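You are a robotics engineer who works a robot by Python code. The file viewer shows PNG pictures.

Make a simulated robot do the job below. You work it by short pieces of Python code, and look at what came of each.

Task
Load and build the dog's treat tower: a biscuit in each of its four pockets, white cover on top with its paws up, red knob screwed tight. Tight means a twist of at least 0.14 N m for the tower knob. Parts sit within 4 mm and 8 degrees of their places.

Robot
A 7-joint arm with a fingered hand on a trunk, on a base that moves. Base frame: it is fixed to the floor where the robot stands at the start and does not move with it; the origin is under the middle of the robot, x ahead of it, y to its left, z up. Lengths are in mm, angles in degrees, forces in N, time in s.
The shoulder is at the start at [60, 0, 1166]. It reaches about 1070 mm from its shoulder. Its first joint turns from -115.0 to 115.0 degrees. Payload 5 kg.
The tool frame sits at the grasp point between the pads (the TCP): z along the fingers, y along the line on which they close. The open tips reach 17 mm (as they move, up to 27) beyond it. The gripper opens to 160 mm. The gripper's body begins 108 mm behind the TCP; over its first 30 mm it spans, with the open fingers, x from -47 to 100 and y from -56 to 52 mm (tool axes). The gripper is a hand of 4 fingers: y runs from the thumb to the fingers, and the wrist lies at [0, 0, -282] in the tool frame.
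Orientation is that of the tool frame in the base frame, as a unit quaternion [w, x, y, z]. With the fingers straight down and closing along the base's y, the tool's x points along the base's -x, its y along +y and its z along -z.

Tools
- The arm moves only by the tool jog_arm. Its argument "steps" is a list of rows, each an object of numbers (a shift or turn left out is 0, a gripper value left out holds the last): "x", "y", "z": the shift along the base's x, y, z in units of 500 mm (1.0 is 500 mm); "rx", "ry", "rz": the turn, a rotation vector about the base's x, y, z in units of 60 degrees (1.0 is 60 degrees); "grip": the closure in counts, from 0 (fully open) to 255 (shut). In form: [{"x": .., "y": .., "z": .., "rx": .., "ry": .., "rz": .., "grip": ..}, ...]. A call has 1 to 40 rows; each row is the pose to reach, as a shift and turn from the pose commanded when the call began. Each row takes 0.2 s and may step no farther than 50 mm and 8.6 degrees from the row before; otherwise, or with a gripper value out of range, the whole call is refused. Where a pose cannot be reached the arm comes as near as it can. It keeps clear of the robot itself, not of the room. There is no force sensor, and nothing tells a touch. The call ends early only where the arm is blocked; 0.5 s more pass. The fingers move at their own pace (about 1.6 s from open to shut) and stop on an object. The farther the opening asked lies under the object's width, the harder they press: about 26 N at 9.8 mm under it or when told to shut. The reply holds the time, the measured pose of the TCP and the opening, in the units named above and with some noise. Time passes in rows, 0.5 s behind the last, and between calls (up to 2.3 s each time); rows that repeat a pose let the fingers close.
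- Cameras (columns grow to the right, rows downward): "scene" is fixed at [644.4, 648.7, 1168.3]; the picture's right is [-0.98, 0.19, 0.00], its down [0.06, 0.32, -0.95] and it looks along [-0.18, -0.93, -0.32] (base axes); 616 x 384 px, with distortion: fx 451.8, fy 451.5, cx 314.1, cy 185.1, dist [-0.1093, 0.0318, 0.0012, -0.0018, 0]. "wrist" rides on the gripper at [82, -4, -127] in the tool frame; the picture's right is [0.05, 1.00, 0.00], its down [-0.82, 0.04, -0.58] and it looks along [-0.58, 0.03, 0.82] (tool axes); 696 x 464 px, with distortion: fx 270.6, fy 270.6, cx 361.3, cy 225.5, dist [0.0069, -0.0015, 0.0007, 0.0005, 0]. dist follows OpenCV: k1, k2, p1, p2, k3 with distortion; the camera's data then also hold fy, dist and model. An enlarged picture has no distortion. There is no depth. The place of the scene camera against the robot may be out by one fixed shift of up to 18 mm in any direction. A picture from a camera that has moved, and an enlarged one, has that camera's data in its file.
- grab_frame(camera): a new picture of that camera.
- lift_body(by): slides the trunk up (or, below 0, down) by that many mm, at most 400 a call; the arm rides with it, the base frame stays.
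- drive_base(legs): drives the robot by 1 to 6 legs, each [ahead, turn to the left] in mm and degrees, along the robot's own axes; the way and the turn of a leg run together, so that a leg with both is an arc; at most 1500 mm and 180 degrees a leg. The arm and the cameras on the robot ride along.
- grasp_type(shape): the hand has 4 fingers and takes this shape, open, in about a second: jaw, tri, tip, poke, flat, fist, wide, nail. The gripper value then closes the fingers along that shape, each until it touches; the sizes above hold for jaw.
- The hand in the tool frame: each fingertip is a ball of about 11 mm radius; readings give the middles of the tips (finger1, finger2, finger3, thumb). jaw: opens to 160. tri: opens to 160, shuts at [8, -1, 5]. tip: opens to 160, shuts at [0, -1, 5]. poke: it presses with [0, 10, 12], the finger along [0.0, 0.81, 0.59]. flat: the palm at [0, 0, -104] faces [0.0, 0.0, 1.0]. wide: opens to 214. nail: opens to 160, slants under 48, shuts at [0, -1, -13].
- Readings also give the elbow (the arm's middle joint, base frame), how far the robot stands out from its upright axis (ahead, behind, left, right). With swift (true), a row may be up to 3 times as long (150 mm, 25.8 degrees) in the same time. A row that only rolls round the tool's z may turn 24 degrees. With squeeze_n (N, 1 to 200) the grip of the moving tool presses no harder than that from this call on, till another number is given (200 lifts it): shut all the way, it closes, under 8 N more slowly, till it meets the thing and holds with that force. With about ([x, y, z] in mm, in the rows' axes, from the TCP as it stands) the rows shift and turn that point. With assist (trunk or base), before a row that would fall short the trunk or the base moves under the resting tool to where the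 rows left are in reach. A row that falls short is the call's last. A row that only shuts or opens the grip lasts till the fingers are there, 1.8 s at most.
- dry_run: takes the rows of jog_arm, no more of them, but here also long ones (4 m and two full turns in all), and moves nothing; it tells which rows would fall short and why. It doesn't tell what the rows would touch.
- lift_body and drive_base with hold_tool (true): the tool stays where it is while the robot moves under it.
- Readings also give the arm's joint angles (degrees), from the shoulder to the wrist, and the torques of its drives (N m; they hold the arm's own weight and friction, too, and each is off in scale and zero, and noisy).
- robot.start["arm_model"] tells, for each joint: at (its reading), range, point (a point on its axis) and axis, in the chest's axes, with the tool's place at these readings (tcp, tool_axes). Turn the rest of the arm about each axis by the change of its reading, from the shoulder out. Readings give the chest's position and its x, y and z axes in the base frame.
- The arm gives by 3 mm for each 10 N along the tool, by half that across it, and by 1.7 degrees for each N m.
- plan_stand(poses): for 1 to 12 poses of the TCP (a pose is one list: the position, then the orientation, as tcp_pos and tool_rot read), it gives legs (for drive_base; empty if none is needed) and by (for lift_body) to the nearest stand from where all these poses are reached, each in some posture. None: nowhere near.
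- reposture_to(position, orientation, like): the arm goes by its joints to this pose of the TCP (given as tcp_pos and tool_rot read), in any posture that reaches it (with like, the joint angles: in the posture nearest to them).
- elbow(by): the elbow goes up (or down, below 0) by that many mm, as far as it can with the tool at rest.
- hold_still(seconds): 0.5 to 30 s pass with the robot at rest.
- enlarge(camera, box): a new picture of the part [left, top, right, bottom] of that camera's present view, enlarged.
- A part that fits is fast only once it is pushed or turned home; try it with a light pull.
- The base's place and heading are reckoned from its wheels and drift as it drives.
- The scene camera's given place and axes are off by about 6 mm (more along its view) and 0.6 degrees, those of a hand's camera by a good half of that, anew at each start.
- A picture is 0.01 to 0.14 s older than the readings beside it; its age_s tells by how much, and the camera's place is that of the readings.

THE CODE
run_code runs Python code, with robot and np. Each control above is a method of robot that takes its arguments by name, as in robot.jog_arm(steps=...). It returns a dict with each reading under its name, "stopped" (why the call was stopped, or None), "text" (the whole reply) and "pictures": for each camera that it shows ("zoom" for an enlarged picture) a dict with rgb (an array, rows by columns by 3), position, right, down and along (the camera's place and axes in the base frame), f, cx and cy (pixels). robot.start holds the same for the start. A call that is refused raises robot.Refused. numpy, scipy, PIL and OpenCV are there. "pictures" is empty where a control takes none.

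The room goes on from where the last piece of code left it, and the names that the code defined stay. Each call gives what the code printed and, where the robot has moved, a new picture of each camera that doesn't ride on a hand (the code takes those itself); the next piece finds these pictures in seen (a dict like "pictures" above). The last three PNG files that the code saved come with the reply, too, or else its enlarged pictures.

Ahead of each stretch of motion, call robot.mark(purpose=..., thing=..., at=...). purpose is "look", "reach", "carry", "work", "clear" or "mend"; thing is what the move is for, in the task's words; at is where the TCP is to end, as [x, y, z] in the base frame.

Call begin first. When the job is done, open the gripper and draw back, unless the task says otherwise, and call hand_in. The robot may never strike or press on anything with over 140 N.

Request:
begin()

```text
The code runs in /workdir/runs/start0.
time: 0.0
tcp_pos: [540.0, 228.1, 1113.6]
tool_rot: [0.0, 0.0, 1.0, 0.0]
finger_gap: 159.9
shape: jaw
fingertips: [[30.0, 89.7, 7.1], [-0.1, 89.8, 6.6], [-30.2, 90.3, 6.8], [0.5, -92.9, 4.4]]
joint angles: [-10.9, 18.6, 17.8, 96.5, -28.0, 77.7, -81.6]
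joint torques: [-0.1, -21.48, 2.5, -11.17, -0.19, -0.18, 0.19]
elbow: [212.5, 43.2, 1520.8]
trunk travel left (down, up): [-775.0, 215.0]
robot x, y, heading: [2.5, 1.9, -0.1]
stands out: [592.0, 302.0, 345.0, 345.0]
chest position: [-0.9, 0.4, 1165.9]
chest axes: [[1.0, 0.0, 0.0], [0.0, 1.0, -0.0001], [0.0, 0.0001, 1.0]]
at 0 s; pictures: scene
```

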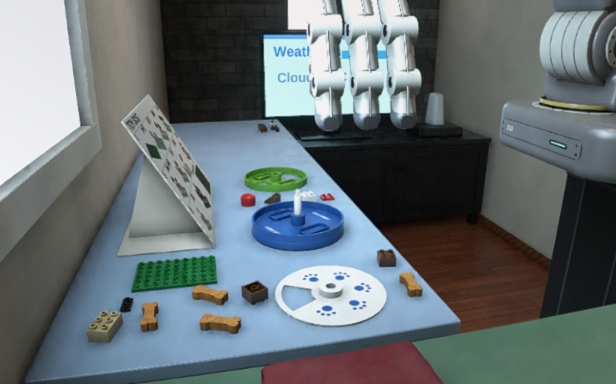

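```python
import numpy as np, cv2
from PIL import Image
print(robot.start.keys())
for k,v in robot.start.items():
    if k not in ('pictures',): print(k, v)
def save(p,name,scale=1):
    im=Image.fromarray(p['rgb'])
    if scale!=1: im=im.resize((int(im.width*scale),int(im.height*scale)),Image.LANCZOS)
    im.save(name)
print({k:v for k,v in robot.start['pictures']['scene'].items() if k!='rgb'})
r=robot.grab_frame(camera='wrist'); w0=r['pictures']['wrist']; print({k:v for k,v in w0.items() if k!='rgb'})
save(w0,'w0.png',2)
r=robot.enlarge(camera='scene',box=[220,150,380,260]); z1=r['pictures']['zoom']; save(z1,'z1.png'); print({k:v for k,v in z1.items() if k!='rgb'}, z1['rgb'].shape)
r=robot.enlarge(camera='scene',box=[70,230,440,360]); z2=r['pictures']['zoom']; save(z2,'z2.png')
```

```text
dict_keys(['stopped', 'text', 'time', 'tcp_pos', 'tool_rot', 'finger_gap', 'shape', 'fingertips', 'joint angles', 'joint torques', 'elbow', 'trunk travel left (down, up)', 'robot x, y, heading', 'stands out', 'chest position', 'chest axes', 'pictures', 'arm_model'])
stopped None
text time: 0.0
tcp_pos: [540.0, 228.1, 1113.6]
tool_rot: [0.0, 0.0, 1.0, 0.0]
finger_gap: 159.9
shape: jaw
fingertips: [[30.0, 89.7, 7.1], [-0.1, 89.8, 6.6], [-30.2, 90.3, 6.8], [0.5, -92.9, 4.4]]
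joint angles: [-10.9, 18.6, 17.8, 96.5, -28.0, 77.7, -81.6]
joint torques: [-0.1, -21.48, 2.5, -11.17, -0.19, -0.18, 0.19]
elbow: [212.5, 43.2, 1520.8]
trunk travel left (down, up): [-775.0, 215.0]
robot x, y, heading: [2.5, 1.9, -0.1]
stands out: [592.0, 302.0, 345.0, 345.0]
chest position: [-0.9, 0.4, 1165.9]
chest axes: [[1.0, 0.0, 0.0], [0.0, 1.0, -0.0001], [0.0, 0.0001, 1.0]]
time 0.0
tcp_pos [540.0, 228.1, 1113.6]
tool_rot [0.0, 0.0, 1.0, 0.0]
finger_gap 159.9
shape jaw
fingertips [[30.0, 89.7, 7.1], [-0.1, 89.8, 6.6], [-30.2, 90.3, 6.8], [0.5, -92.9, 4.4]]
joint angles [-10.9, 18.6, 17.8, 96.5, -28.0, 77.7, -81.6]
joint torques [-0.1, -21.48, 2.5, -11.17, -0.19, -0.18, 0.19]
elbow [212.5, 43.2, 1520.8]
trunk travel left (down, up) [-775.0, 215.0]
robot x, y, heading [2.5, 1.9, -0.1]
stands out [592.0, 302.0, 345.0, 345.0]
chest position [-0.9, 0.4, 1165.9]
chest axes [[1.0, 0.0, 0.0], [0.0, 1.0, -0.0001], [0.0, 0.0001, 1.0]]
arm_model {'at': [-10.94, 18.64, 17.79, 96.53, -28.05, 77.66, -81.57], 'range': [[-112.0, 112.0], [-18.0, 155.0], [-147.0, 147.0], [2.0, 147.0], [-164.0, 164.0], [-164.0, 164.0], [-172.0, 172.0]], 'point': [[59.9, -0.1, -99.9], [59.9, -0.1, 0.1], [96.4, 6.9, 110.0], [214.1, 41.9, 354.6], [329.1, 104.4, 338.9], [539.5, 227.7, 229.3], [539.5, 227.7, 159.3]], 'axis': [[0.0, 0.0001, -1.0], [-0.1897, 0.9818, 0.0001], [0.3138, 0.0605, 0.9476], [-0.4648, 0.88, 0.0977], [0.7869, 0.4612, -0.41], [-0.1269, 0.8569, -0.4996], [0.0002, 0.0006, -1.0]], 'slides': [False, False, False, False, False, False, False], 'tcp': [539.5, 227.9, -52.4], 'tool_axes': [[-1.0, -0.0001, -0.0002], [-0.0001, 1.0, 0.0006], [0.0002, 0.0006, -1.0]]}
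{'position': array([ 644.4,  648.7, 1168.3]), 'right': array([-0.9821,  0.1884,  0.    ]), 'down': array([ 0.0611,  0.3184, -0.946 ]), 'along': array([-0.1782, -0.929 , -0.3243]), 'f': 451.8, 'cx': 314.1, 'cy': 185.1, 'fy': 451.5, 'dist': array([-0.1093,  0.0318,  0.0012, -0.0018,  0.    ]), 'model': 'radial', 'age_s': 0.041}
{'position': array([ 458.7,  224.9, 1239.8]), 'right': array([-5.260e-02,  9.987e-01,  8.000e-04]), 'down': array([0.815 , 0.0425, 0.5779]), 'along': array([ 0.577 ,  0.031 , -0.8161]), 'f': 270.6, 'cx': 361.3, 'cy': 225.5, 'fy': 270.6, 'dist': array([ 0.0069, -0.0015,  0.0007,  0.0005,  0.    ]), 'model': 'radial', 'age_s': 0.02}
{'position': array([ 644.4,  648.7, 1168.3]), 'right': array([-0.9821,  0.1884,  0.    ]), 'down': array([ 0.0611,  0.3184, -0.946 ]), 'along': array([-0.1782, -0.929 , -0.3243]), 'f': 1570.4, 'cx': 357.2, 'cy': 122.7, 'age_s': 0.041} (385, 616, 3)
at 0 s; pictures: w0.png, z1.png, z2.png
```

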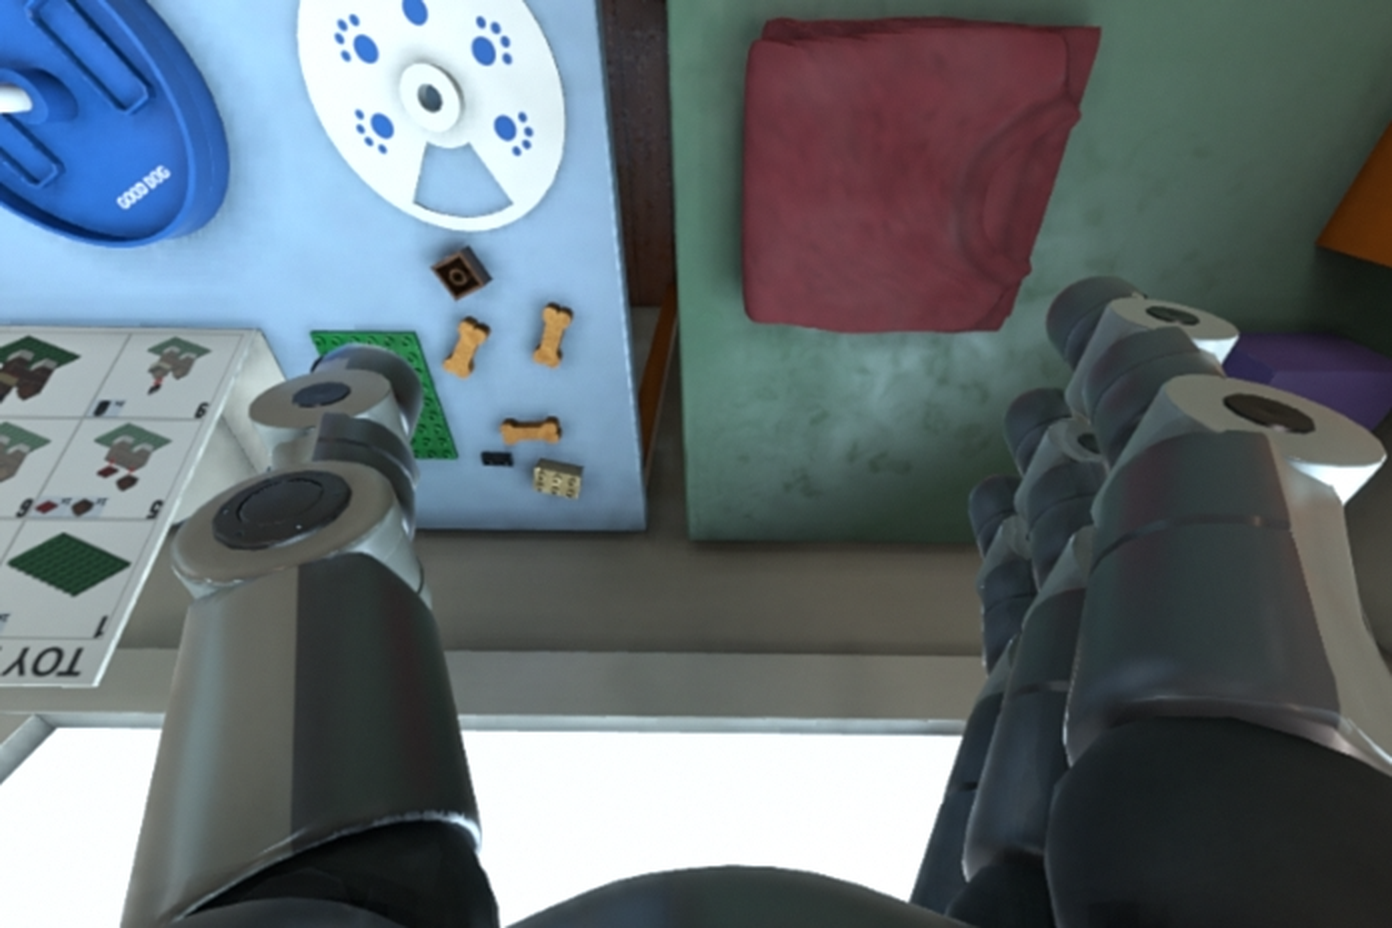

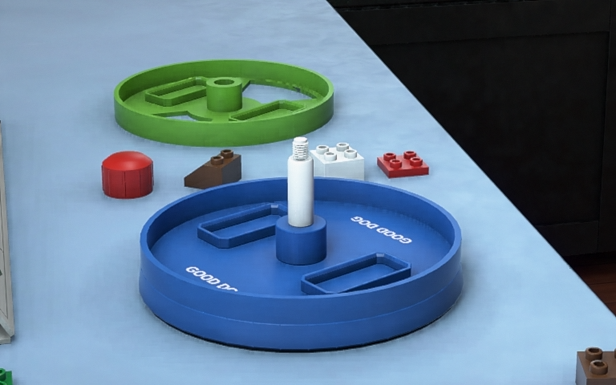

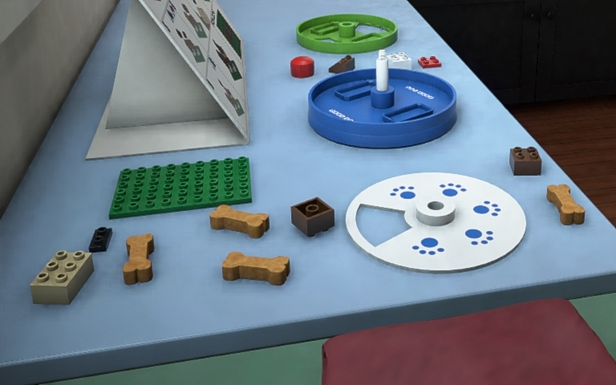

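```python
Z={}
def zoom(name,box,cam='scene',scale=2):
    r=robot.enlarge(camera=cam,box=box); z=r['pictures']['zoom']; Z[name]=z; save(z,name+'.png',scale); return z
zoom('green',[230,155,330,215]); zoom('blue',[245,182,350,252]); zoom('cover',[270,255,395,335])
```

```text
at 0 s; pictures: green.png, blue.png, cover.png
```

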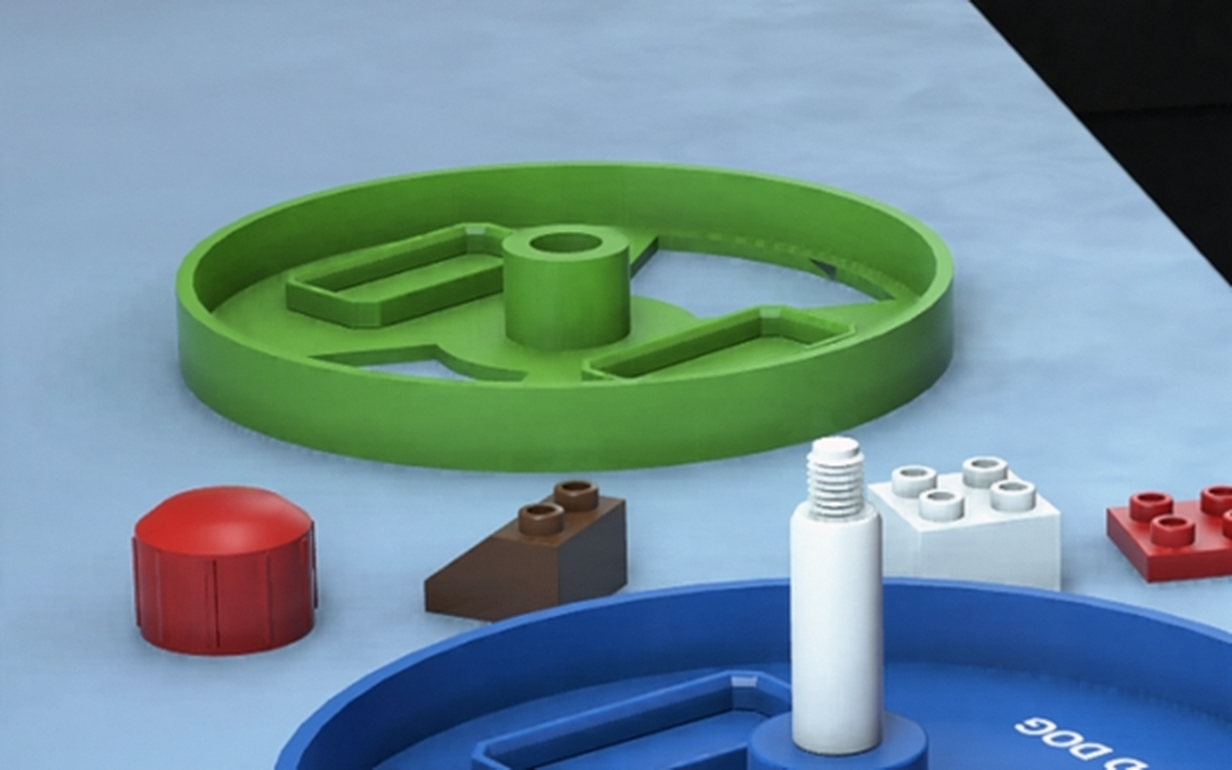

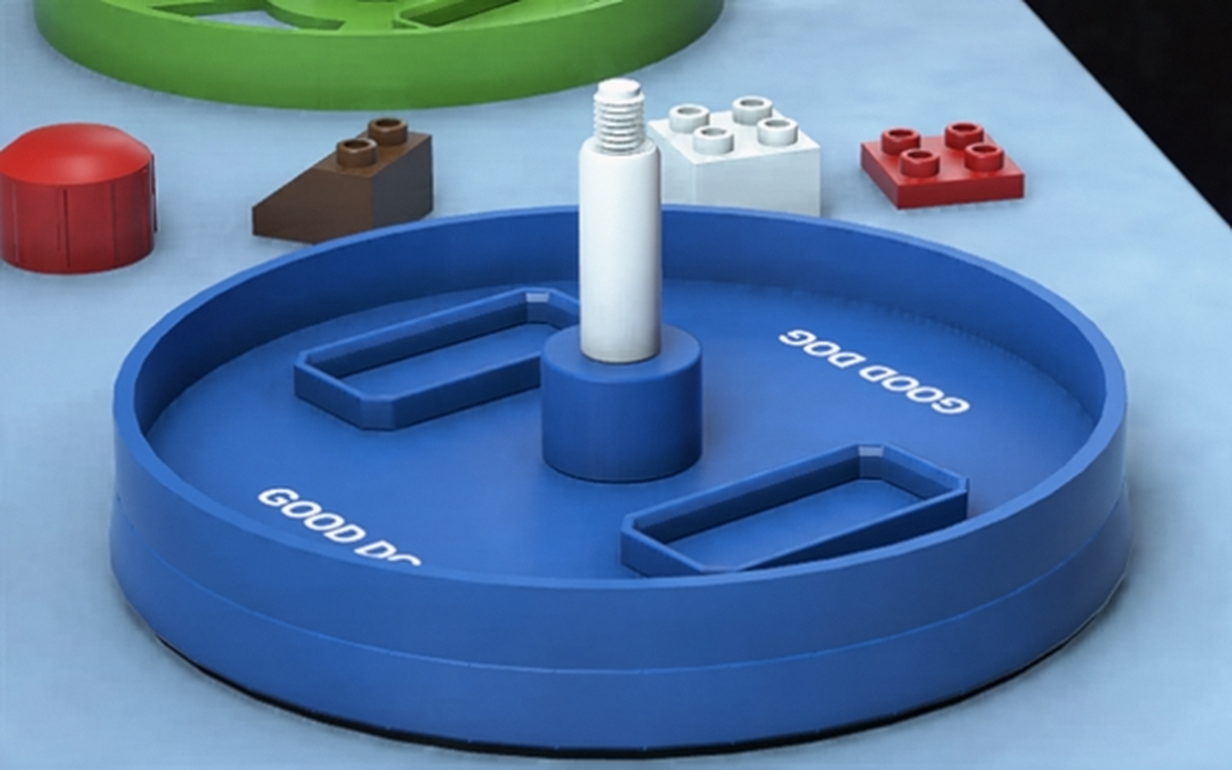

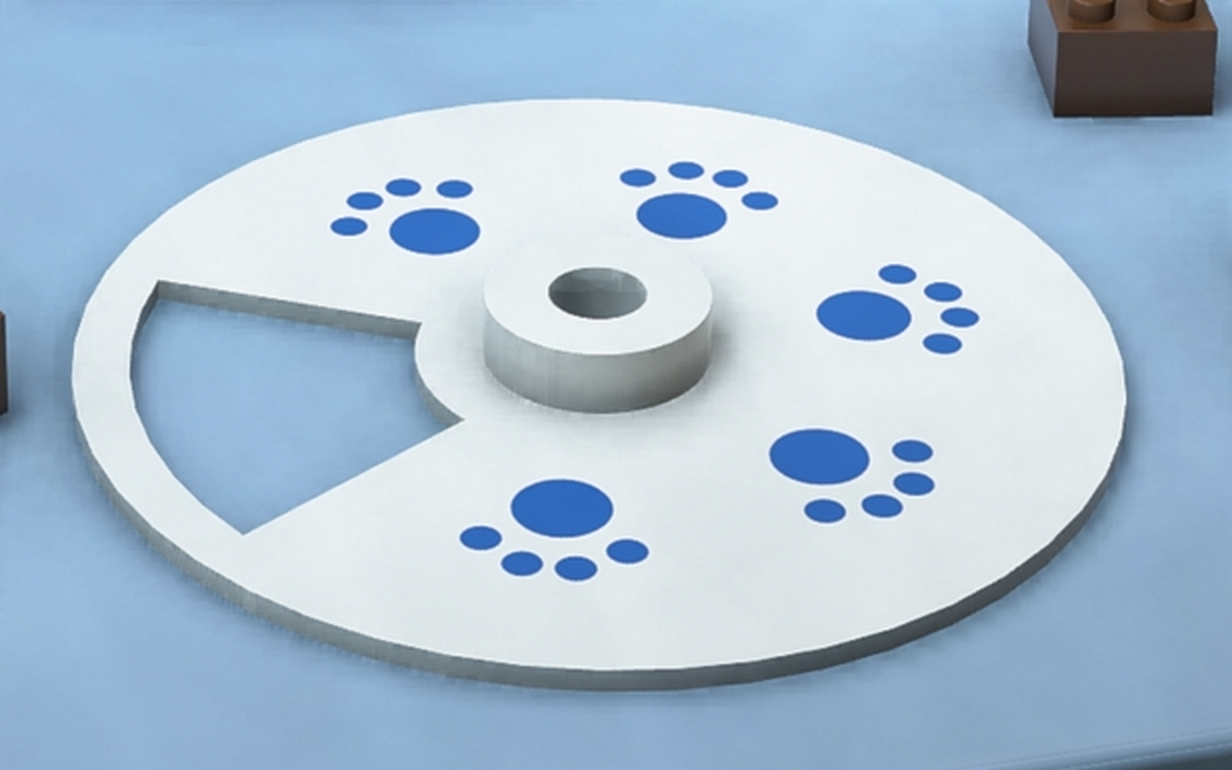

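```python
zoom('bis',[125,270,275,345]); zoom('wbis',[200,110,310,260],cam='wrist'); zoom('wcov',[0,0,300,135],cam='wrist')
for k in ['wbis','wcov']: print({a:v for a,v in Z[k].items() if a!='rgb'},Z[k]['rgb'].shape)
```

```text
{'position': array([ 458.7,  224.9, 1239.8]), 'right': array([-5.260e-02,  9.987e-01,  8.000e-04]), 'down': array([0.815 , 0.0425, 0.5779]), 'along': array([ 0.577 ,  0.031 , -0.8161]), 'f': 829.9, 'cx': 673.7, 'cy': 354.0, 'age_s': 0.02} (460, 696, 3)
{'position': array([ 458.7,  224.9, 1239.8]), 'right': array([-5.260e-02,  9.987e-01,  8.000e-04]), 'down': array([0.815 , 0.0425, 0.5779]), 'along': array([ 0.577 ,  0.031 , -0.8161]), 'f': 631.0, 'cx': 838.7, 'cy': 558.5, 'age_s': 0.02} (460, 696, 3)
at 0 s; pictures: bis.png, wbis.png, wcov.png
```

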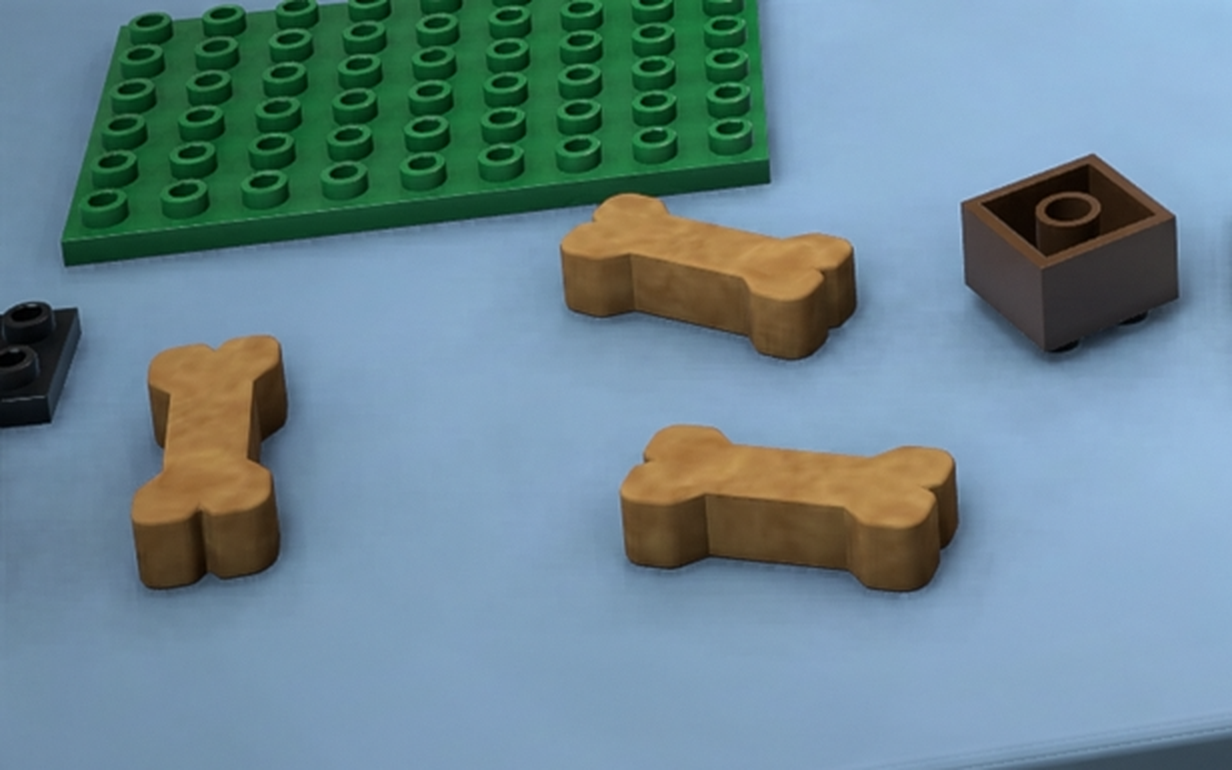

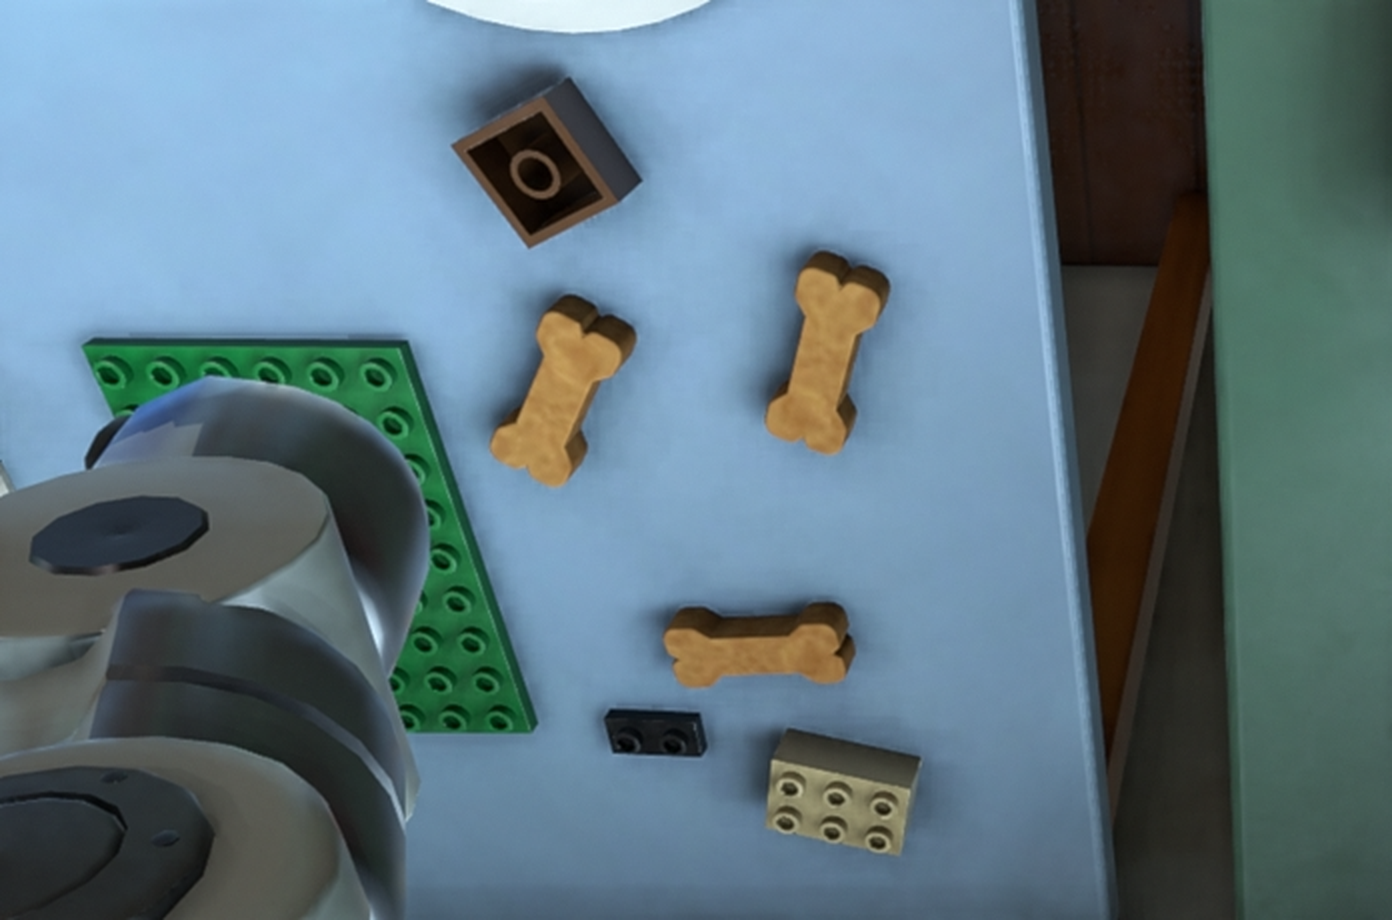

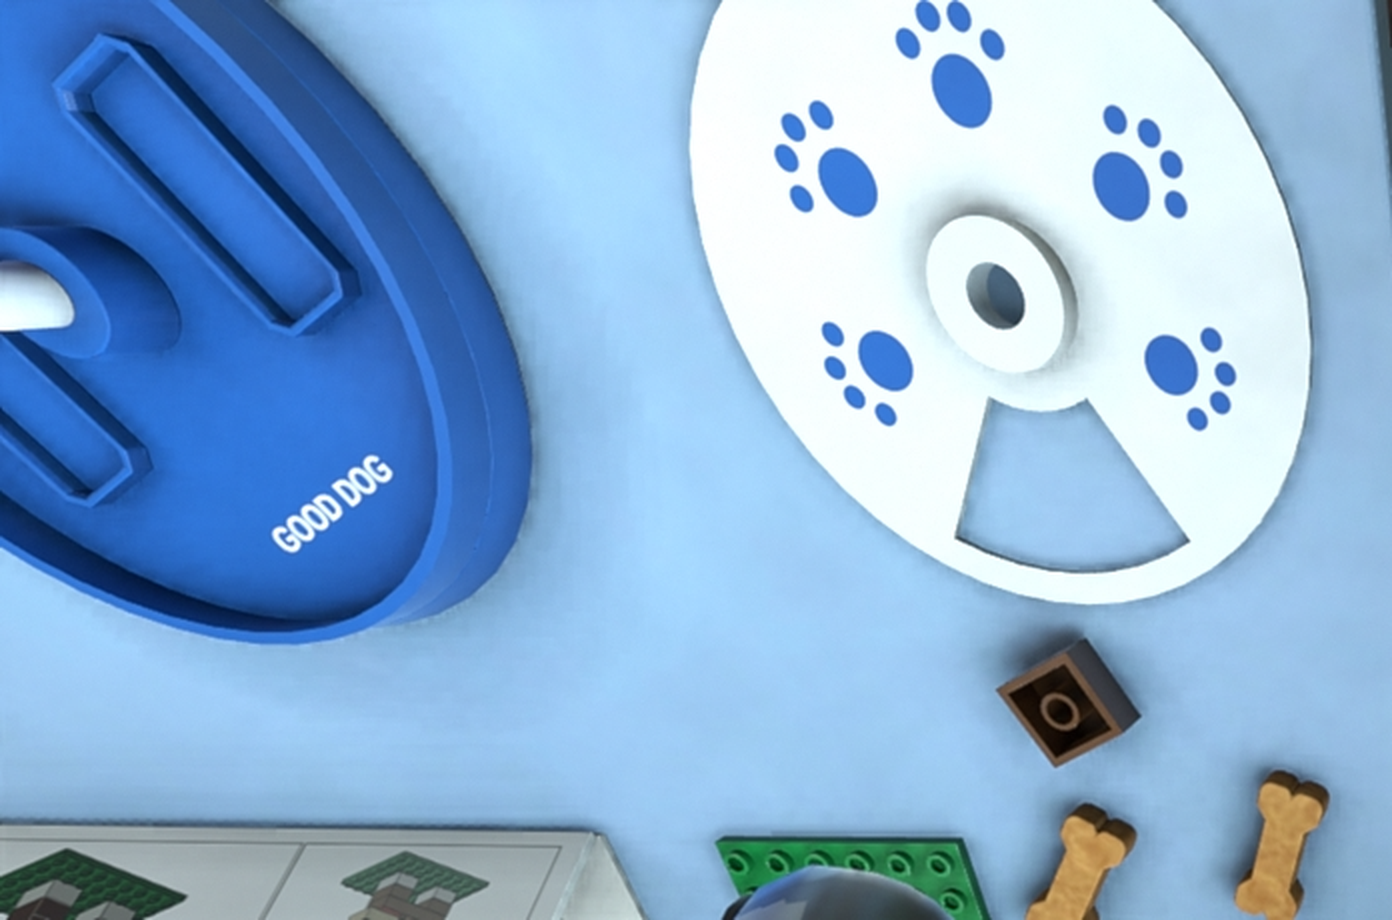

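```python
def ray(p,u,v,s=1):
    u=(u+0.5)/s-0.5; v=(v+0.5)/s-0.5
    fy=p.get('fy',p['f'])
    if 'dist' in p and p['dist'] is not None:
        K=np.array([[p['f'],0,p['cx']],[0,fy,p['cy']],[0,0,1]])
        x,y=cv2.undistortPoints(np.array([[[u,v]]],float),K,np.array(p['dist'],float))[0,0]
    else:
        x=(u-p['cx'])/p['f']; y=(v-p['cy'])/fy
    d=x*np.array(p['right'])+y*np.array(p['down'])+np.array(p['along'])
    return np.array(p['position'],float), d/np.linalg.norm(d)
def onz(p,u,v,z,s=1):
    o,d=ray(p,u,v,s); return o+d*(z-o[2])/d[2]
def tri(rays):
    A=np.zeros((3,3));b=np.zeros(3)
    for o,d in rays:
        M=np.eye(3)-np.outer(d,d);A+=M;b+=M@o
    X=np.linalg.solve(A,b)
    return X,[np.linalg.norm((np.eye(3)-np.outer(d,d))@(X-o)) for o,d in rays]
def proj(p,X,s=1):
    X=np.atleast_2d(X)-np.array(p['position'])
    c=np.stack([X@p['right'],X@p['down'],X@p['along']],1)
    fy=p.get('fy',p['f'])
    if 'dist' in p and p['dist'] is not None:
        K=np.array([[p['f'],0,p['cx']],[0,fy,p['cy']],[0,0,1]])
        uv=cv2.projectPoints(c.astype(float),np.zeros(3),np.zeros(3),K,np.array(p['dist'],float))[0][:,0]
    else:
        uv=np.stack([p['f']*c[:,0]/c[:,2]+p['cx'],fy*c[:,1]/c[:,2]+p['cy']],1)
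    return (uv+0.5)*s-0.5
np.set_printoptions(precision=1,suppress=True)
pairs={'pawA':((435,231),(886,360)),'pawB':((681,215),(847,181)),'pawC':((863,315),(961,90)),'pawD':((818,456),(1121,186)),'pawE':((562,507),(1171,364)),'hole':((597,292),(996,295)),
 'w1':((159,281),(957,538)),'w2':((243,534),(1190,541)),'w3':((464,419),(1087,398)),'w4':((421,322),(989,397))}
for k,(a,b) in pairs.items():
    X,e=tri([ray(Z['cover'],*a,2),ray(Z['wcov'],*b,2)]); print(k,X,np.array(e))
pairs={'br1':((962,203),(531,247)),'br2':((1043,267),(620,200)),'br3':((1177,215),(544,95)),'br4':((1093,154),(453,146)),'pl1':((62,241),(532,731)),'pl2':((768,158),(404,346))}
for k,(a,b) in pairs.items():
    X,e=tri([ray(Z['bis'],*a,2),ray(Z['wbis'],*b,2)]); print(k,X,np.array(e))
```

```text
pawA [511.5 -36.7 751.9] [2.3 2.3]
pawB [464.  -34.5 751.3] [2.8 2.8]
pawC [440.1   7.4 752.4] [3.1 3.1]
pawD [461.   51.3 754.1] [3.1 3.1]
pawE [507.8  58.6 754.7] [2.7 2.7]
hole [490.8  10.1 764.6] [2.7 2.7]
w1 [565.3 -27.7 752.8] [1.9 1.9]
w2 [561.7  55.8 754.6] [2.1 2.1]
w3 [518.9  28.5 753.8] [2.3 2.3]
w4 [520.3  -4.8 752.9] [2.1 2.1]
br1 [639.5  -1.1 773.8] [1.4 1.4]
br2 [624.4  27.5 774.7] [1.7 1.7]
br3 [596.6  12.3 774. ] [1.7 1.7]
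br4 [611.8 -16.4 773.1] [1.4 1.4]
pl1 [825.6 -49.4 757.4] [0.5 0.5]
pl2 [680.2 -56.  756.3] [1.5 1.5]
at 0 s; pictures: none, as the robot has not moved
```

```python
zoom('bis4',[370,240,440,305])
# fit scene correction + wrist correction from common points
from scipy.optimize import least_squares
from scipy.spatial.transform import Rotation as R
def corr(p,c):
    q=dict(p); Rm=R.from_rotvec(np.radians(c[3:6])).as_matrix()
    q['position']=np.array(p['position'])+c[:3]
    for k in('right','down','along'): q[k]=Rm@np.array(p[k])
    return q
P1={'pawA':((435,231),(886,360)),'pawB':((681,215),(847,181)),'pawC':((863,315),(961,90)),'pawD':((818,456),(1121,186)),'pawE':((562,507),(1171,364)),'hole':((597,292),(996,295)),
 'w1':((159,281),(957,538)),'w2':((243,534),(1190,541)),'w3':((464,419),(1087,398)),'w4':((421,322),(989,397))}
P2=pairs
def res(c,out=False):
    r=[];X={}
    for PP,a,b in((P1,'cover','wcov'),(P2,'bis','wbis')):
        for k,(u,v) in PP.items():
            x,e=tri([ray(corr(Z[a],c[:6]),*u,2),ray(Z[b],*v,2)]);X[k]=x;r.append(e[0]/0.2)
    zs=np.array([X[k][2] for k in P1 if k!='hole']); r+=list((zs-zs.mean())/0.3)
    zs=np.array([X[k][2] for k in ('br1','br2','br3','br4')]); r+=list((zs-zs.mean())/0.3)
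    r+=list(c[:3]/11)+list(c[3:6]/0.5)
    return X if out else np.array(r)
s=least_squares(res,np.zeros(6)+0.01); cs=s.x; print(np.round(cs,2).tolist(),s.cost)
for k,v in res(cs,True).items(): print(k,v)
S=lambda n: corr(Z[n],cs)
zt=750
print('blue bottom front',onz(S('blue'),620,755,zt,2))
for z in (780,785,790):
    print(z,[onz(S('blue'),*p,z,2) for p in[(114,400),(1127,400),(620,204),(620,588)]])
print('green',[onz(S('green'),*p,zt,2) for p in[(178,355),(954,335),(566,471)]])
print('knob',[onz(S('green'),*p,zt,2) for p in[(140,625),(314,622),(227,655)]])
```

```text
[-2.74, -1.46, 2.48, -0.51, 0.47, -0.32] 6.567895148953975
pawA [507.2 -24.5 772.6]
pawB [461.3 -22.1 772.4]
pawC [438.2  17.5 772.4]
pawD [458.3  59.1 772.6]
pawE [503.6  65.8 772.7]
hole [487.2  19.9 783.8]
w1 [559.1 -16.4 772.6]
w2 [556.   62.9 772.3]
w3 [514.4  37.1 772.6]
w4 [515.7   5.6 772.6]
br1 [631.3   8.2 791.4]
br2 [616.8  35.4 791.8]
br3 [589.7  21.2 791.8]
br4 [604.3  -6.1 791.5]
pl1 [811.9 -39.4 774.4]
pl2 [670.4 -44.4 775.3]
blue bottom front [ 509.2 -182.1  750. ]
780 [array([ 594.7, -300.3,  780. ]), array([ 390.3, -263.2,  780. ]), array([ 474.2, -396.2,  780. ]), array([ 507.5, -191.3,  780. ])]
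785 [array([ 595.3, -288.2,  785. ]), array([ 393.6, -251.5,  785. ]), array([ 476.4, -382.8,  785. ]), array([ 509.2, -180.6,  785. ])]
790 [array([ 595.9, -276.1,  790. ]), array([ 396.8, -239.9,  790. ]), array([ 478.5, -369.5,  790. ]), array([ 510.9, -169.8,  790. ])]
green [array([ 594.8, -659.4,  750. ]), array([ 405.1, -642. ,  750. ]), array([ 511.5, -556.8,  750. ])]
knob [array([ 612. , -473.6,  750. ]), array([ 575.5, -468.9,  750. ]), array([ 594.9, -452.5,  750. ])]
at 0 s; pictures: bis4.png
```

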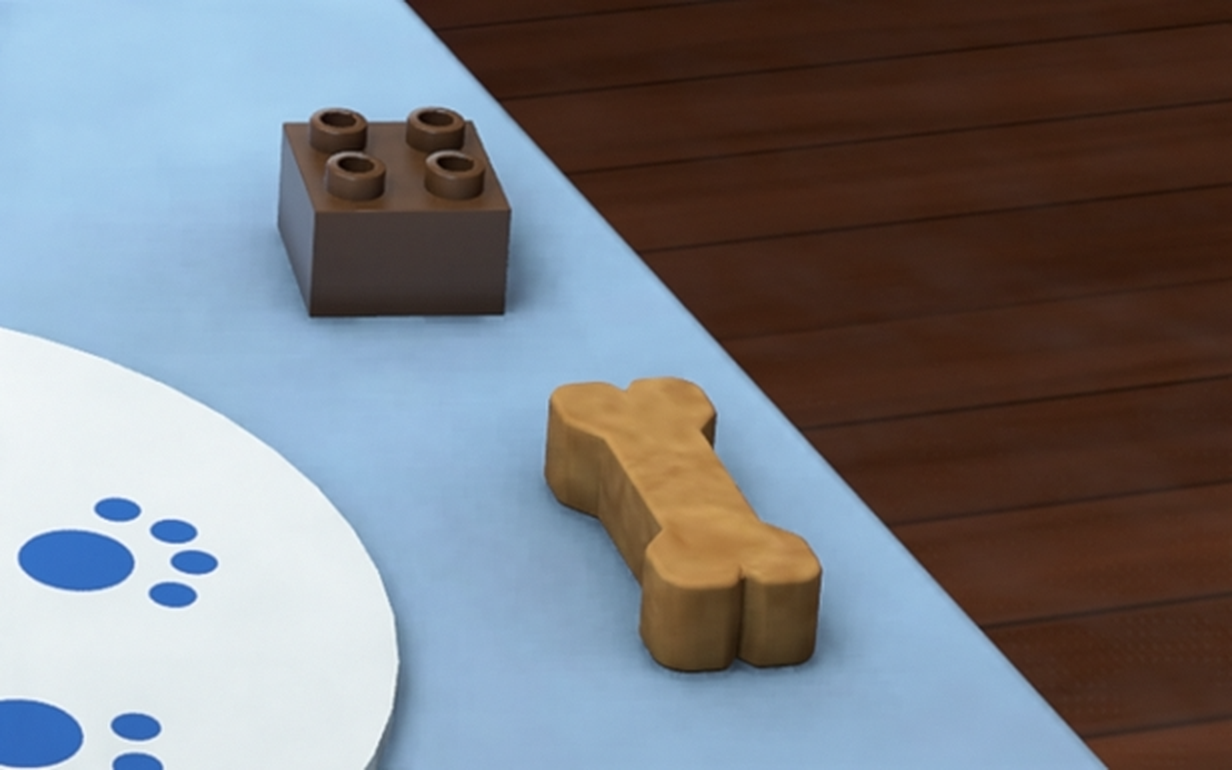

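```python
def res2(c):
    X=res(c,True); return np.r_[res(c),(np.linalg.norm(X['pl1']-X['pl2'])-143.8)/0.3]
s=least_squares(res2,np.zeros(6)+0.01); cs=s.x; print(np.round(cs,2).tolist(),s.cost)
X=res(cs,True)
for k,v in X.items(): print(k,v)
zt=X['pawA'][2]-3.5; print(zt)
W=Z['wbis']
for n,pts in {'B1':[(590,330),(530,470)],'B2':[(840,284),(805,440)],'B3':[(675,658),(838,655)]}.items():
    a,b=[onz(W,*p,zt+13,2) for p in pts]; print(n,a,b,(a+b)/2,np.linalg.norm(a-b),np.degrees(np.arctan2(*(b-a)[1::-1])))
a,b=[onz(S('bis4'),*p,zt+13,2) for p in[(622,389),(742,568)]]; print('B4',a,b,(a+b)/2,np.linalg.norm(a-b),np.degrees(np.arctan2(*(b-a)[1::-1])))
# biscuit height from vertical edge
a=onz(S('bis'),707,556,zt,2); 
for h in (11,12,13,14): print(h,proj(S('bis'),a+[0,0,h],2))
def circ(p,pts,z,s=2):
    P=np.array([onz(p,*q,z,s)[:2] for q in pts]);A=np.c_[2*P,np.ones(len(P))];c=np.linalg.lstsq(A,(P**2).sum(1),rcond=None)[0];r=np.sqrt(c[2]+c[0]**2+c[1]**2);return c[:2],round(r,1),np.linalg.norm(P-c[:2],axis=1)-r
print('blue bottom',circ(S('blue'),[(160,642),(300,712),(620,756),(940,706),(1085,630)],zt))
for h in(30,33,36): print('blue rim',h,circ(S('blue'),[(114,400),(1127,400),(620,204),(620,588),(300,250),(940,250)],zt+h))
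print('green',circ(S('green'),[(180,365),(954,340),(566,471),(350,448),(800,440)],zt))
print('knob',circ(S('green'),[(140,628),(314,622),(227,655)],zt))
for pts in([(305,358),(365,397),(390,397),(545,289)],[(624,520),(860,446),(885,446),(968,480),(740,570)]):
    print([onz(S('blue'),*p,zt+22,2) for p in pts])
print('stand',[onz(Z['wcov'],*p,zt,2) for p in[(0,825),(597,833)]])
```

```text
[-0.11, 4.8, 1.52, -0.51, 0.47, -0.31] 6.76818515024388
pawA [507.9 -28.2 765.6]
pawB [461.3 -25.8 765.4]
pawC [437.9  14.5 765.5]
pawD [458.3  56.6 765.7]
pawE [504.3  63.4 765.8]
hole [487.6  16.8 777. ]
w1 [560.6 -20.  765.7]
w2 [557.4  60.5 765.3]
w3 [515.2  34.3 765.6]
w4 [516.6   2.3 765.7]
br1 [633.9   4.9 784.8]
br2 [619.2  32.6 785.1]
br3 [591.6  18.2 785.2]
br4 [606.5  -9.6 784.8]
pl1 [817.2 -43.4 767.5]
pl2 [673.5 -48.4 768.4]
762.1095407151319
B1 [662.2  11.9 775.1] [709.7 -16.5 775.1] [685.9  -2.3 775.1] 55.3202765553322 -30.810718669534687
B2 [644.1  87.3 775.1] [694.8  70.4 775.1] [669.5  78.8 775.1] 53.50088612169072 -18.444413844337667
B3 [778.3  15.9 775.1] [774.2  70.6 775.1] [776.2  43.3 775.1] 54.932737651421334 94.24301956943569
B4 [347.3  -1.9 775.1] [350.1  49.3 775.1] [348.7  23.7 775.1] 51.283943392280555 86.90868456779755
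11 [[702.9 505.1]]
12 [[702.5 500.4]]
13 [[702.1 495.7]]
14 [[701.7 490.9]]
blue bottom (array([ 499.3, -251. ]), np.float64(102.7), array([ 0. , -0.1,  0.2, -0.2,  0.1]))
blue rim 30 (array([ 498.8, -255.3]), np.float64(100.3), array([ 0.1,  1.2,  0.5, -0.6,  0.2, -1.4]))
blue rim 33 (array([ 500. , -248.1]), np.float64(99.5), array([ 0.1,  1.2,  0.5, -0.6,  0.2, -1.4]))
blue rim 36 (array([ 501.2, -240.8]), np.float64(98.7), array([ 0.1,  1.2,  0.5, -0.6,  0.2, -1.4]))
green (array([ 506.5, -605.7]), np.float64(91.8), array([ 0.7, -0.2,  1.8, -2.1, -0.3]))
knob (array([ 598. , -429.6]), np.float64(17.8), array([ 0., -0.,  0.]))
[array([ 557.9, -297.2,  784.1]), array([ 548.1, -274.1,  784.1]), array([ 543.1, -273.2,  784.1]), array([ 503.4, -327.2,  784.1])]
[array([ 506.3, -204.3,  784.1]), array([ 454.6, -231.4,  784.1]), array([ 449.7, -230.5,  784.1]), array([ 437.3, -211.1,  784.1]), array([ 488.7, -177.8,  784.1])]
stand [array([ 688.7, -431.4,  762.1]), array([ 679.8, -195.7,  762.1])]
at 0 s; pictures: none, as the robot has not moved
```

```python
import math
LOG=[]; WP={}
cmd={'p':np.array([540.0,228.0,1113.6]),'R':R.from_quat([0,1,0,0]),'g':0}
R0=R.from_quat([0,1,0,0])
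def Ryaw(psi): return R.from_euler('z',psi,degrees=True)*R0
def qR(q): return R.from_quat([q[1],q[2],q[3],q[0]])
def yaw_of(Rr):
    y=Rr.as_matrix()[:,1]; return math.degrees(math.atan2(-y[0],y[1]))
def gcount(mm): return float(np.clip(255*(1-mm/160),0,255))
def show(r):
    Rr=qR(r['tool_rot']); 
    print('t',r['time'],'stop',r['stopped'],'tcp',r['tcp_pos'],'yaw %.2f'%yaw_of(Rr),'z-axis',np.round(np.degrees(Rr.as_matrix()[:2,2]),2).tolist(),'gap',r['finger_gap'],'cmd',cmd['p'])
    print('  tips',r['fingertips'],'\n  q',r['joint angles'],'tau',r['joint torques'],'chest',r['chest position'],'base',r['robot x, y, heading'])
def mkrows(poses):
    rows=[]
    for p,Rr,g in poses:
        d=(np.array(p)-cmd['p'])/500; rv=np.degrees((Rr*cmd['R'].inv()).as_rotvec())/60
        row=dict(x=float(d[0]),y=float(d[1]),z=float(d[2]),rx=float(rv[0]),ry=float(rv[1]),rz=float(rv[2]))
        if g is not None: row['grip']=float(g)
        rows.append(row)
    return rows
def send(poses,**kw):
    global last
    r=robot.jog_arm(steps=mkrows(poses),**kw); last=r
    cmd['p']=np.array(poses[-1][0],float); cmd['R']=poses[-1][1]
    for p in poses:
        if p[2] is not None: cmd['g']=p[2]
    LOG.append(r); show(r)
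    if r['stopped']: print(r['text'])
    return r
from scipy.interpolate import PchipInterpolator
def path(way,psi=None,g=None,vmax=42,amax=7.5,ease=True,nmin=2,gfrom=0.0,yspan=(0,1),Rend=None):
    """smooth path through waypoints (corner-rounded), yaw and grip blended on the way"""
    P=np.array([cmd['p']]+[np.array(w,float) for w in way])
    pts=[P[0]]
    for i in range(1,len(P)-1):
        a,b,c=P[i-1],P[i],P[i+1]; la=np.linalg.norm(b-a); lc=np.linalg.norm(c-b); rr=min(0.5*la,0.5*lc,50)
        s0=b+(a-b)/la*rr; s1=b+(c-b)/lc*rr
        for t in np.linspace(0,1,12): pts.append((1-t)**2*s0+2*t*(1-t)*b+t*t*s1)
    pts.append(P[-1]); pts=np.array(pts)
    L=np.r_[0,np.cumsum(np.linalg.norm(np.diff(pts,axis=0),axis=1)+1e-9)]
    R1=Rend if Rend is not None else (cmd['R'] if psi is None else Ryaw(psi))
    rv=(R1*cmd['R'].inv()).as_rotvec()
    for n in range(nmin,41):
        t=np.arange(0,n+1)/n
        s=(0.45*t+0.55*(0.5-0.5*np.cos(np.pi*t))) if ease else t
        pp=np.stack([np.interp(s*L[-1],L,pts[:,k]) for k in range(3)],1)
        f=np.clip((s-yspan[0])/(yspan[1]-yspan[0]),0,1)
        if np.linalg.norm(np.diff(pp,axis=0),axis=1).max()<=vmax and np.degrees(np.linalg.norm(rv))*np.diff(f).max()<=amax: break
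    out=[]
    for i in range(1,n+1):
        gg=None
        if g is not None and s[i]>=gfrom: gg=g
        out.append((pp[i],R.from_rotvec(rv*f[i])*cmd['R'],gg))
    return out
def wpic(name,scale=2):
    r=robot.grab_frame(camera='wrist'); p=r['pictures']['wrist']; p['tcp']=np.array(r['tcp_pos']); p['rot']=r['tool_rot']; Z[name]=p; save(p,name+'.png',scale); return p
robot.mark(purpose='reach',thing='biscuit',at=[349,24,770])
r=robot.grasp_type(shape='nail'); show(r)
ps=path([[349,24,900]],psi=-3,g=gcount(74))
print(robot.dry_run(steps=mkrows(ps))['text'])
r=send(ps)
wpic('w1')
```

```text
t 0.9 stop None tcp [540.0, 228.1, 1113.6] yaw -0.00 z-axis [0.0, 0.0] gap 159.9 cmd [ 540.   228.  1113.6]
  tips [[30.6, 124.4, -13.8], [-0.1, 89.8, 6.6], [-30.6, 123.7, -13.8], [-0.3, -92.8, 4.1]] 
  q [-10.9, 18.6, 17.8, 96.5, -28.0, 77.7, -81.6] tau [-0.39, -21.03, 2.03, -10.25, -0.04, -0.27, 0.05] chest [-0.9, 0.5, 1165.9] base [2.5, 1.9, -0.1]
would fall short: row 11 (row 11: joint 4 at its end (1 is at the shoulder); short by 10.0 mm and 0.0 degrees; the last pose is in reach with the trunk moved by -50.0 mm; with assist the robot looks for a place from which the rows are in reach)
fingertips at the last pose, as now bent (base frame): [[325.0, 149.0, 914.0], [353.0, 114.0, 893.0], [385.0, 146.0, 914.0], [344.0, -69.0, 896.0]]
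t 3.6 stop None tcp [355.3, 28.1, 905.6] yaw -2.98 z-axis [-0.0, -0.11] gap 73.1 cmd [349.  24. 900.]
  tips [[30.6, 124.4, -13.8], [0.3, 46.9, 5.9], [-30.6, 123.7, -13.8], [-0.1, -48.7, 3.5]] 
  q [4.6, 11.5, 10.6, 146.9, -12.0, 25.3, -82.4] tau [0.02, -13.73, 1.52, -5.72, -0.21, -0.19, 0.09] chest [-1.1, 0.4, 1165.9] base [2.5, 1.9, -0.1]
Traceback (most recent call last):
  File "code7", line 64, in <module>
    wpic('w1')
    ~~~~^^^^^^
  File "code7", line 58, in wpic
    r=robot.grab_frame(camera='wrist'); p=r['pictures']['wrist']; p['tcp']=np.array(r['tcp_pos']); p['rot']=r['tool_rot']; Z[name]=p; save(p,name+'.png',scale); return p
                                                                                    ~^^^^^^^^^^^
KeyError: 'tcp_pos'
at 4 s; pictures: scene
```

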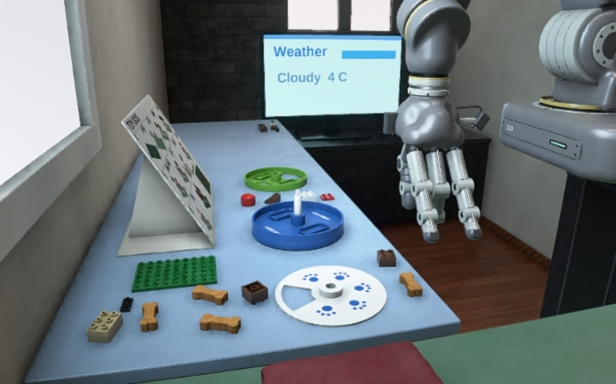

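```python
def wpic(name,scale=2):
    r=robot.grab_frame(camera='wrist'); p=r['pictures']['wrist']; Z[name]=p; save(p,name+'.png',scale); return p
r=robot.grab_frame(camera='wrist'); print(r.keys(), r['text'])
p=wpic('w1'); print({k:v for k,v in p.items() if k!='rgb'})
print(robot.dry_run(steps=[{'x':0.0}])['text'])
print(last['text'])
zoom('hand1',[380,100,510,250])
```

```text
dict_keys(['stopped', 'text', 'taken', 'pictures']) taken
{'position': array([ 274.3,   29.1, 1031.7]), 'right': array([0., 1., 0.]), 'down': array([ 0.8, -0. ,  0.6]), 'along': array([ 0.6, -0. , -0.8]), 'f': 270.6, 'cx': 361.3, 'cy': 225.5, 'fy': 270.6, 'dist': array([ 0., -0.,  0.,  0.,  0.]), 'model': 'radial', 'age_s': 0.043}
every row is in reach
fingertips at the last pose, as now bent (base frame): [[332.0, 155.0, 920.0], [358.0, 76.0, 899.0], [392.0, 152.0, 919.0], [353.0, -20.0, 901.0]]
time: 3.6
tcp_pos: [355.3, 28.1, 905.6]
tool_rot: [0.0, 0.026, 1.0, -0.001]
finger_gap: 73.1
shape: nail
fingertips: [[30.6, 124.4, -13.8], [0.3, 46.9, 5.9], [-30.6, 123.7, -13.8], [-0.1, -48.7, 3.5]]
joint angles: [4.6, 11.5, 10.6, 146.9, -12.0, 25.3, -82.4]
joint torques: [0.02, -13.73, 1.52, -5.72, -0.21, -0.19, 0.09]
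elbow: [178.5, -4.3, 1538.9]
out of reach, approached as far as the arm can: row 11 (row 11: joint 4 at its end (1 is at the shoulder); short by 10.0 mm and 0.0 degrees)
joints allow a turn about the tool's z of: [360.0, -130.0]
trunk travel left (down, up): [-775.0, 215.0]
robot x, y, heading: [2.5, 1.9, -0.1]
stands out: [413.0, 302.0, 345.0, 345.0]
chest position: [-1.1, 0.4, 1165.9]
chest axes: [[1.0, 0.0, 0.0001], [0.0, 1.0, -0.0001], [-0.0001, 0.0001, 1.0]]
at 4 s; pictures: scene, w1.png, hand1.png
```

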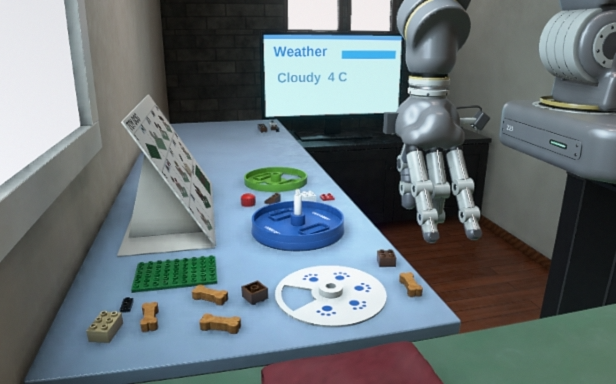

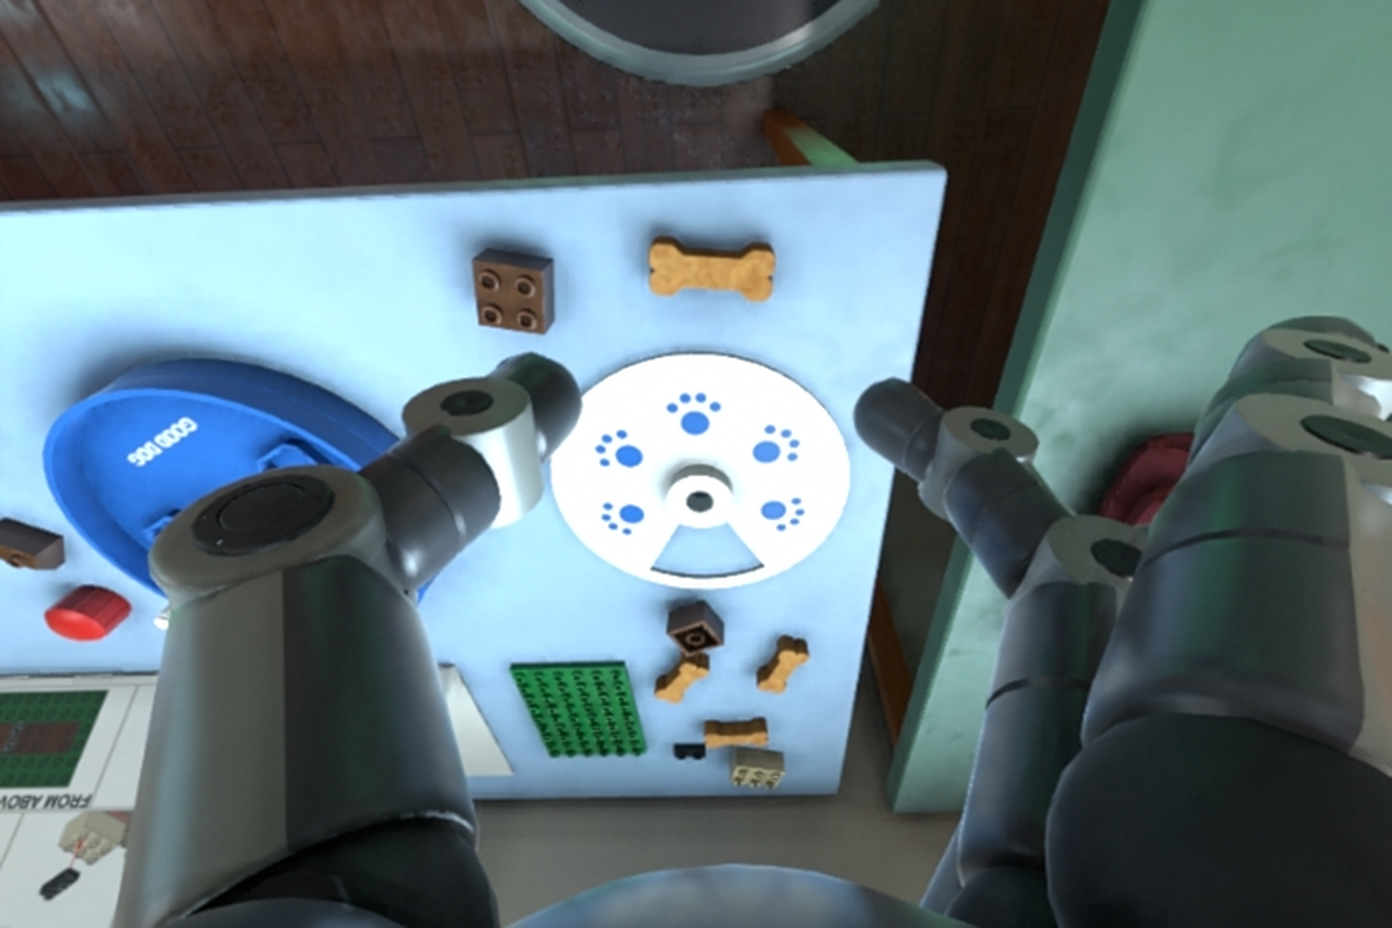

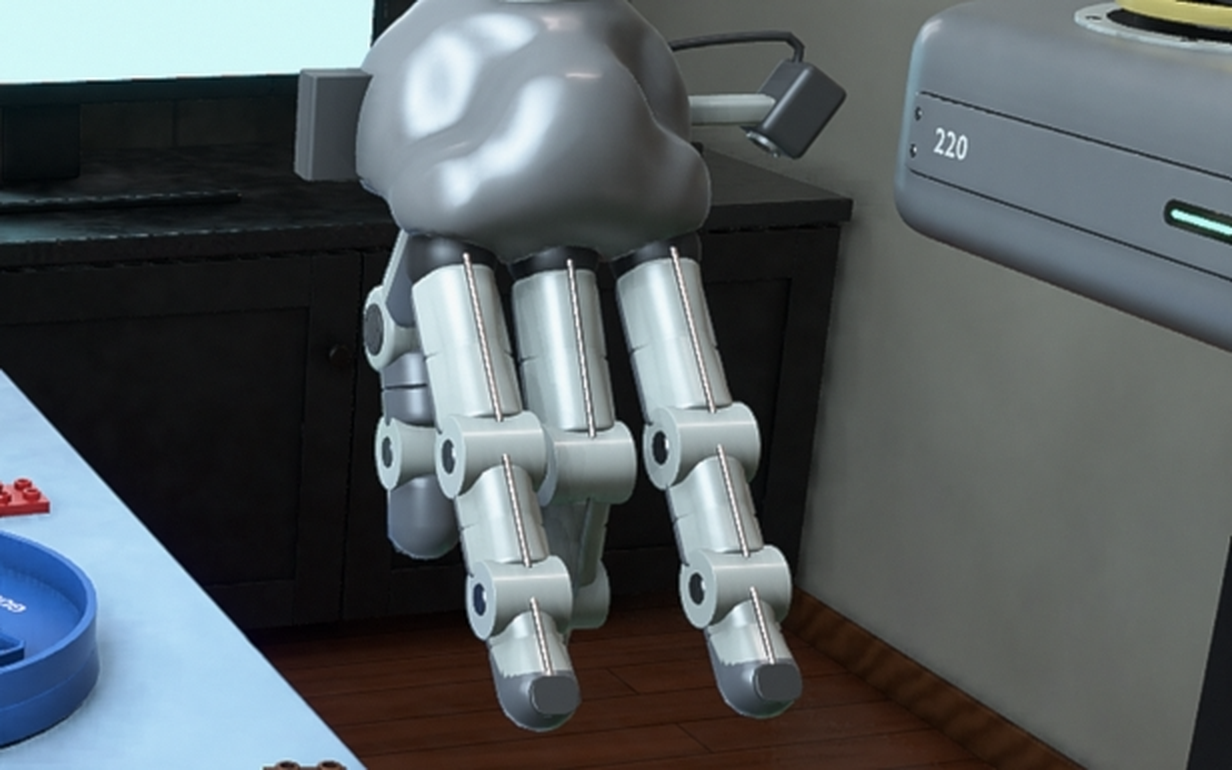

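```python
cmd['p']=np.array([355.3,28.1,905.6]); cmd['R']=qR(last['tool_rot'])
zoom('w1cov',[270,170,430,300],cam='wrist'); zoom('w1b4',[230,100,400,175],cam='wrist'); zoom('w1far',[250,290,420,400],cam='wrist')
```

```text
at 4 s; pictures: w1cov.png, w1b4.png, w1far.png
```

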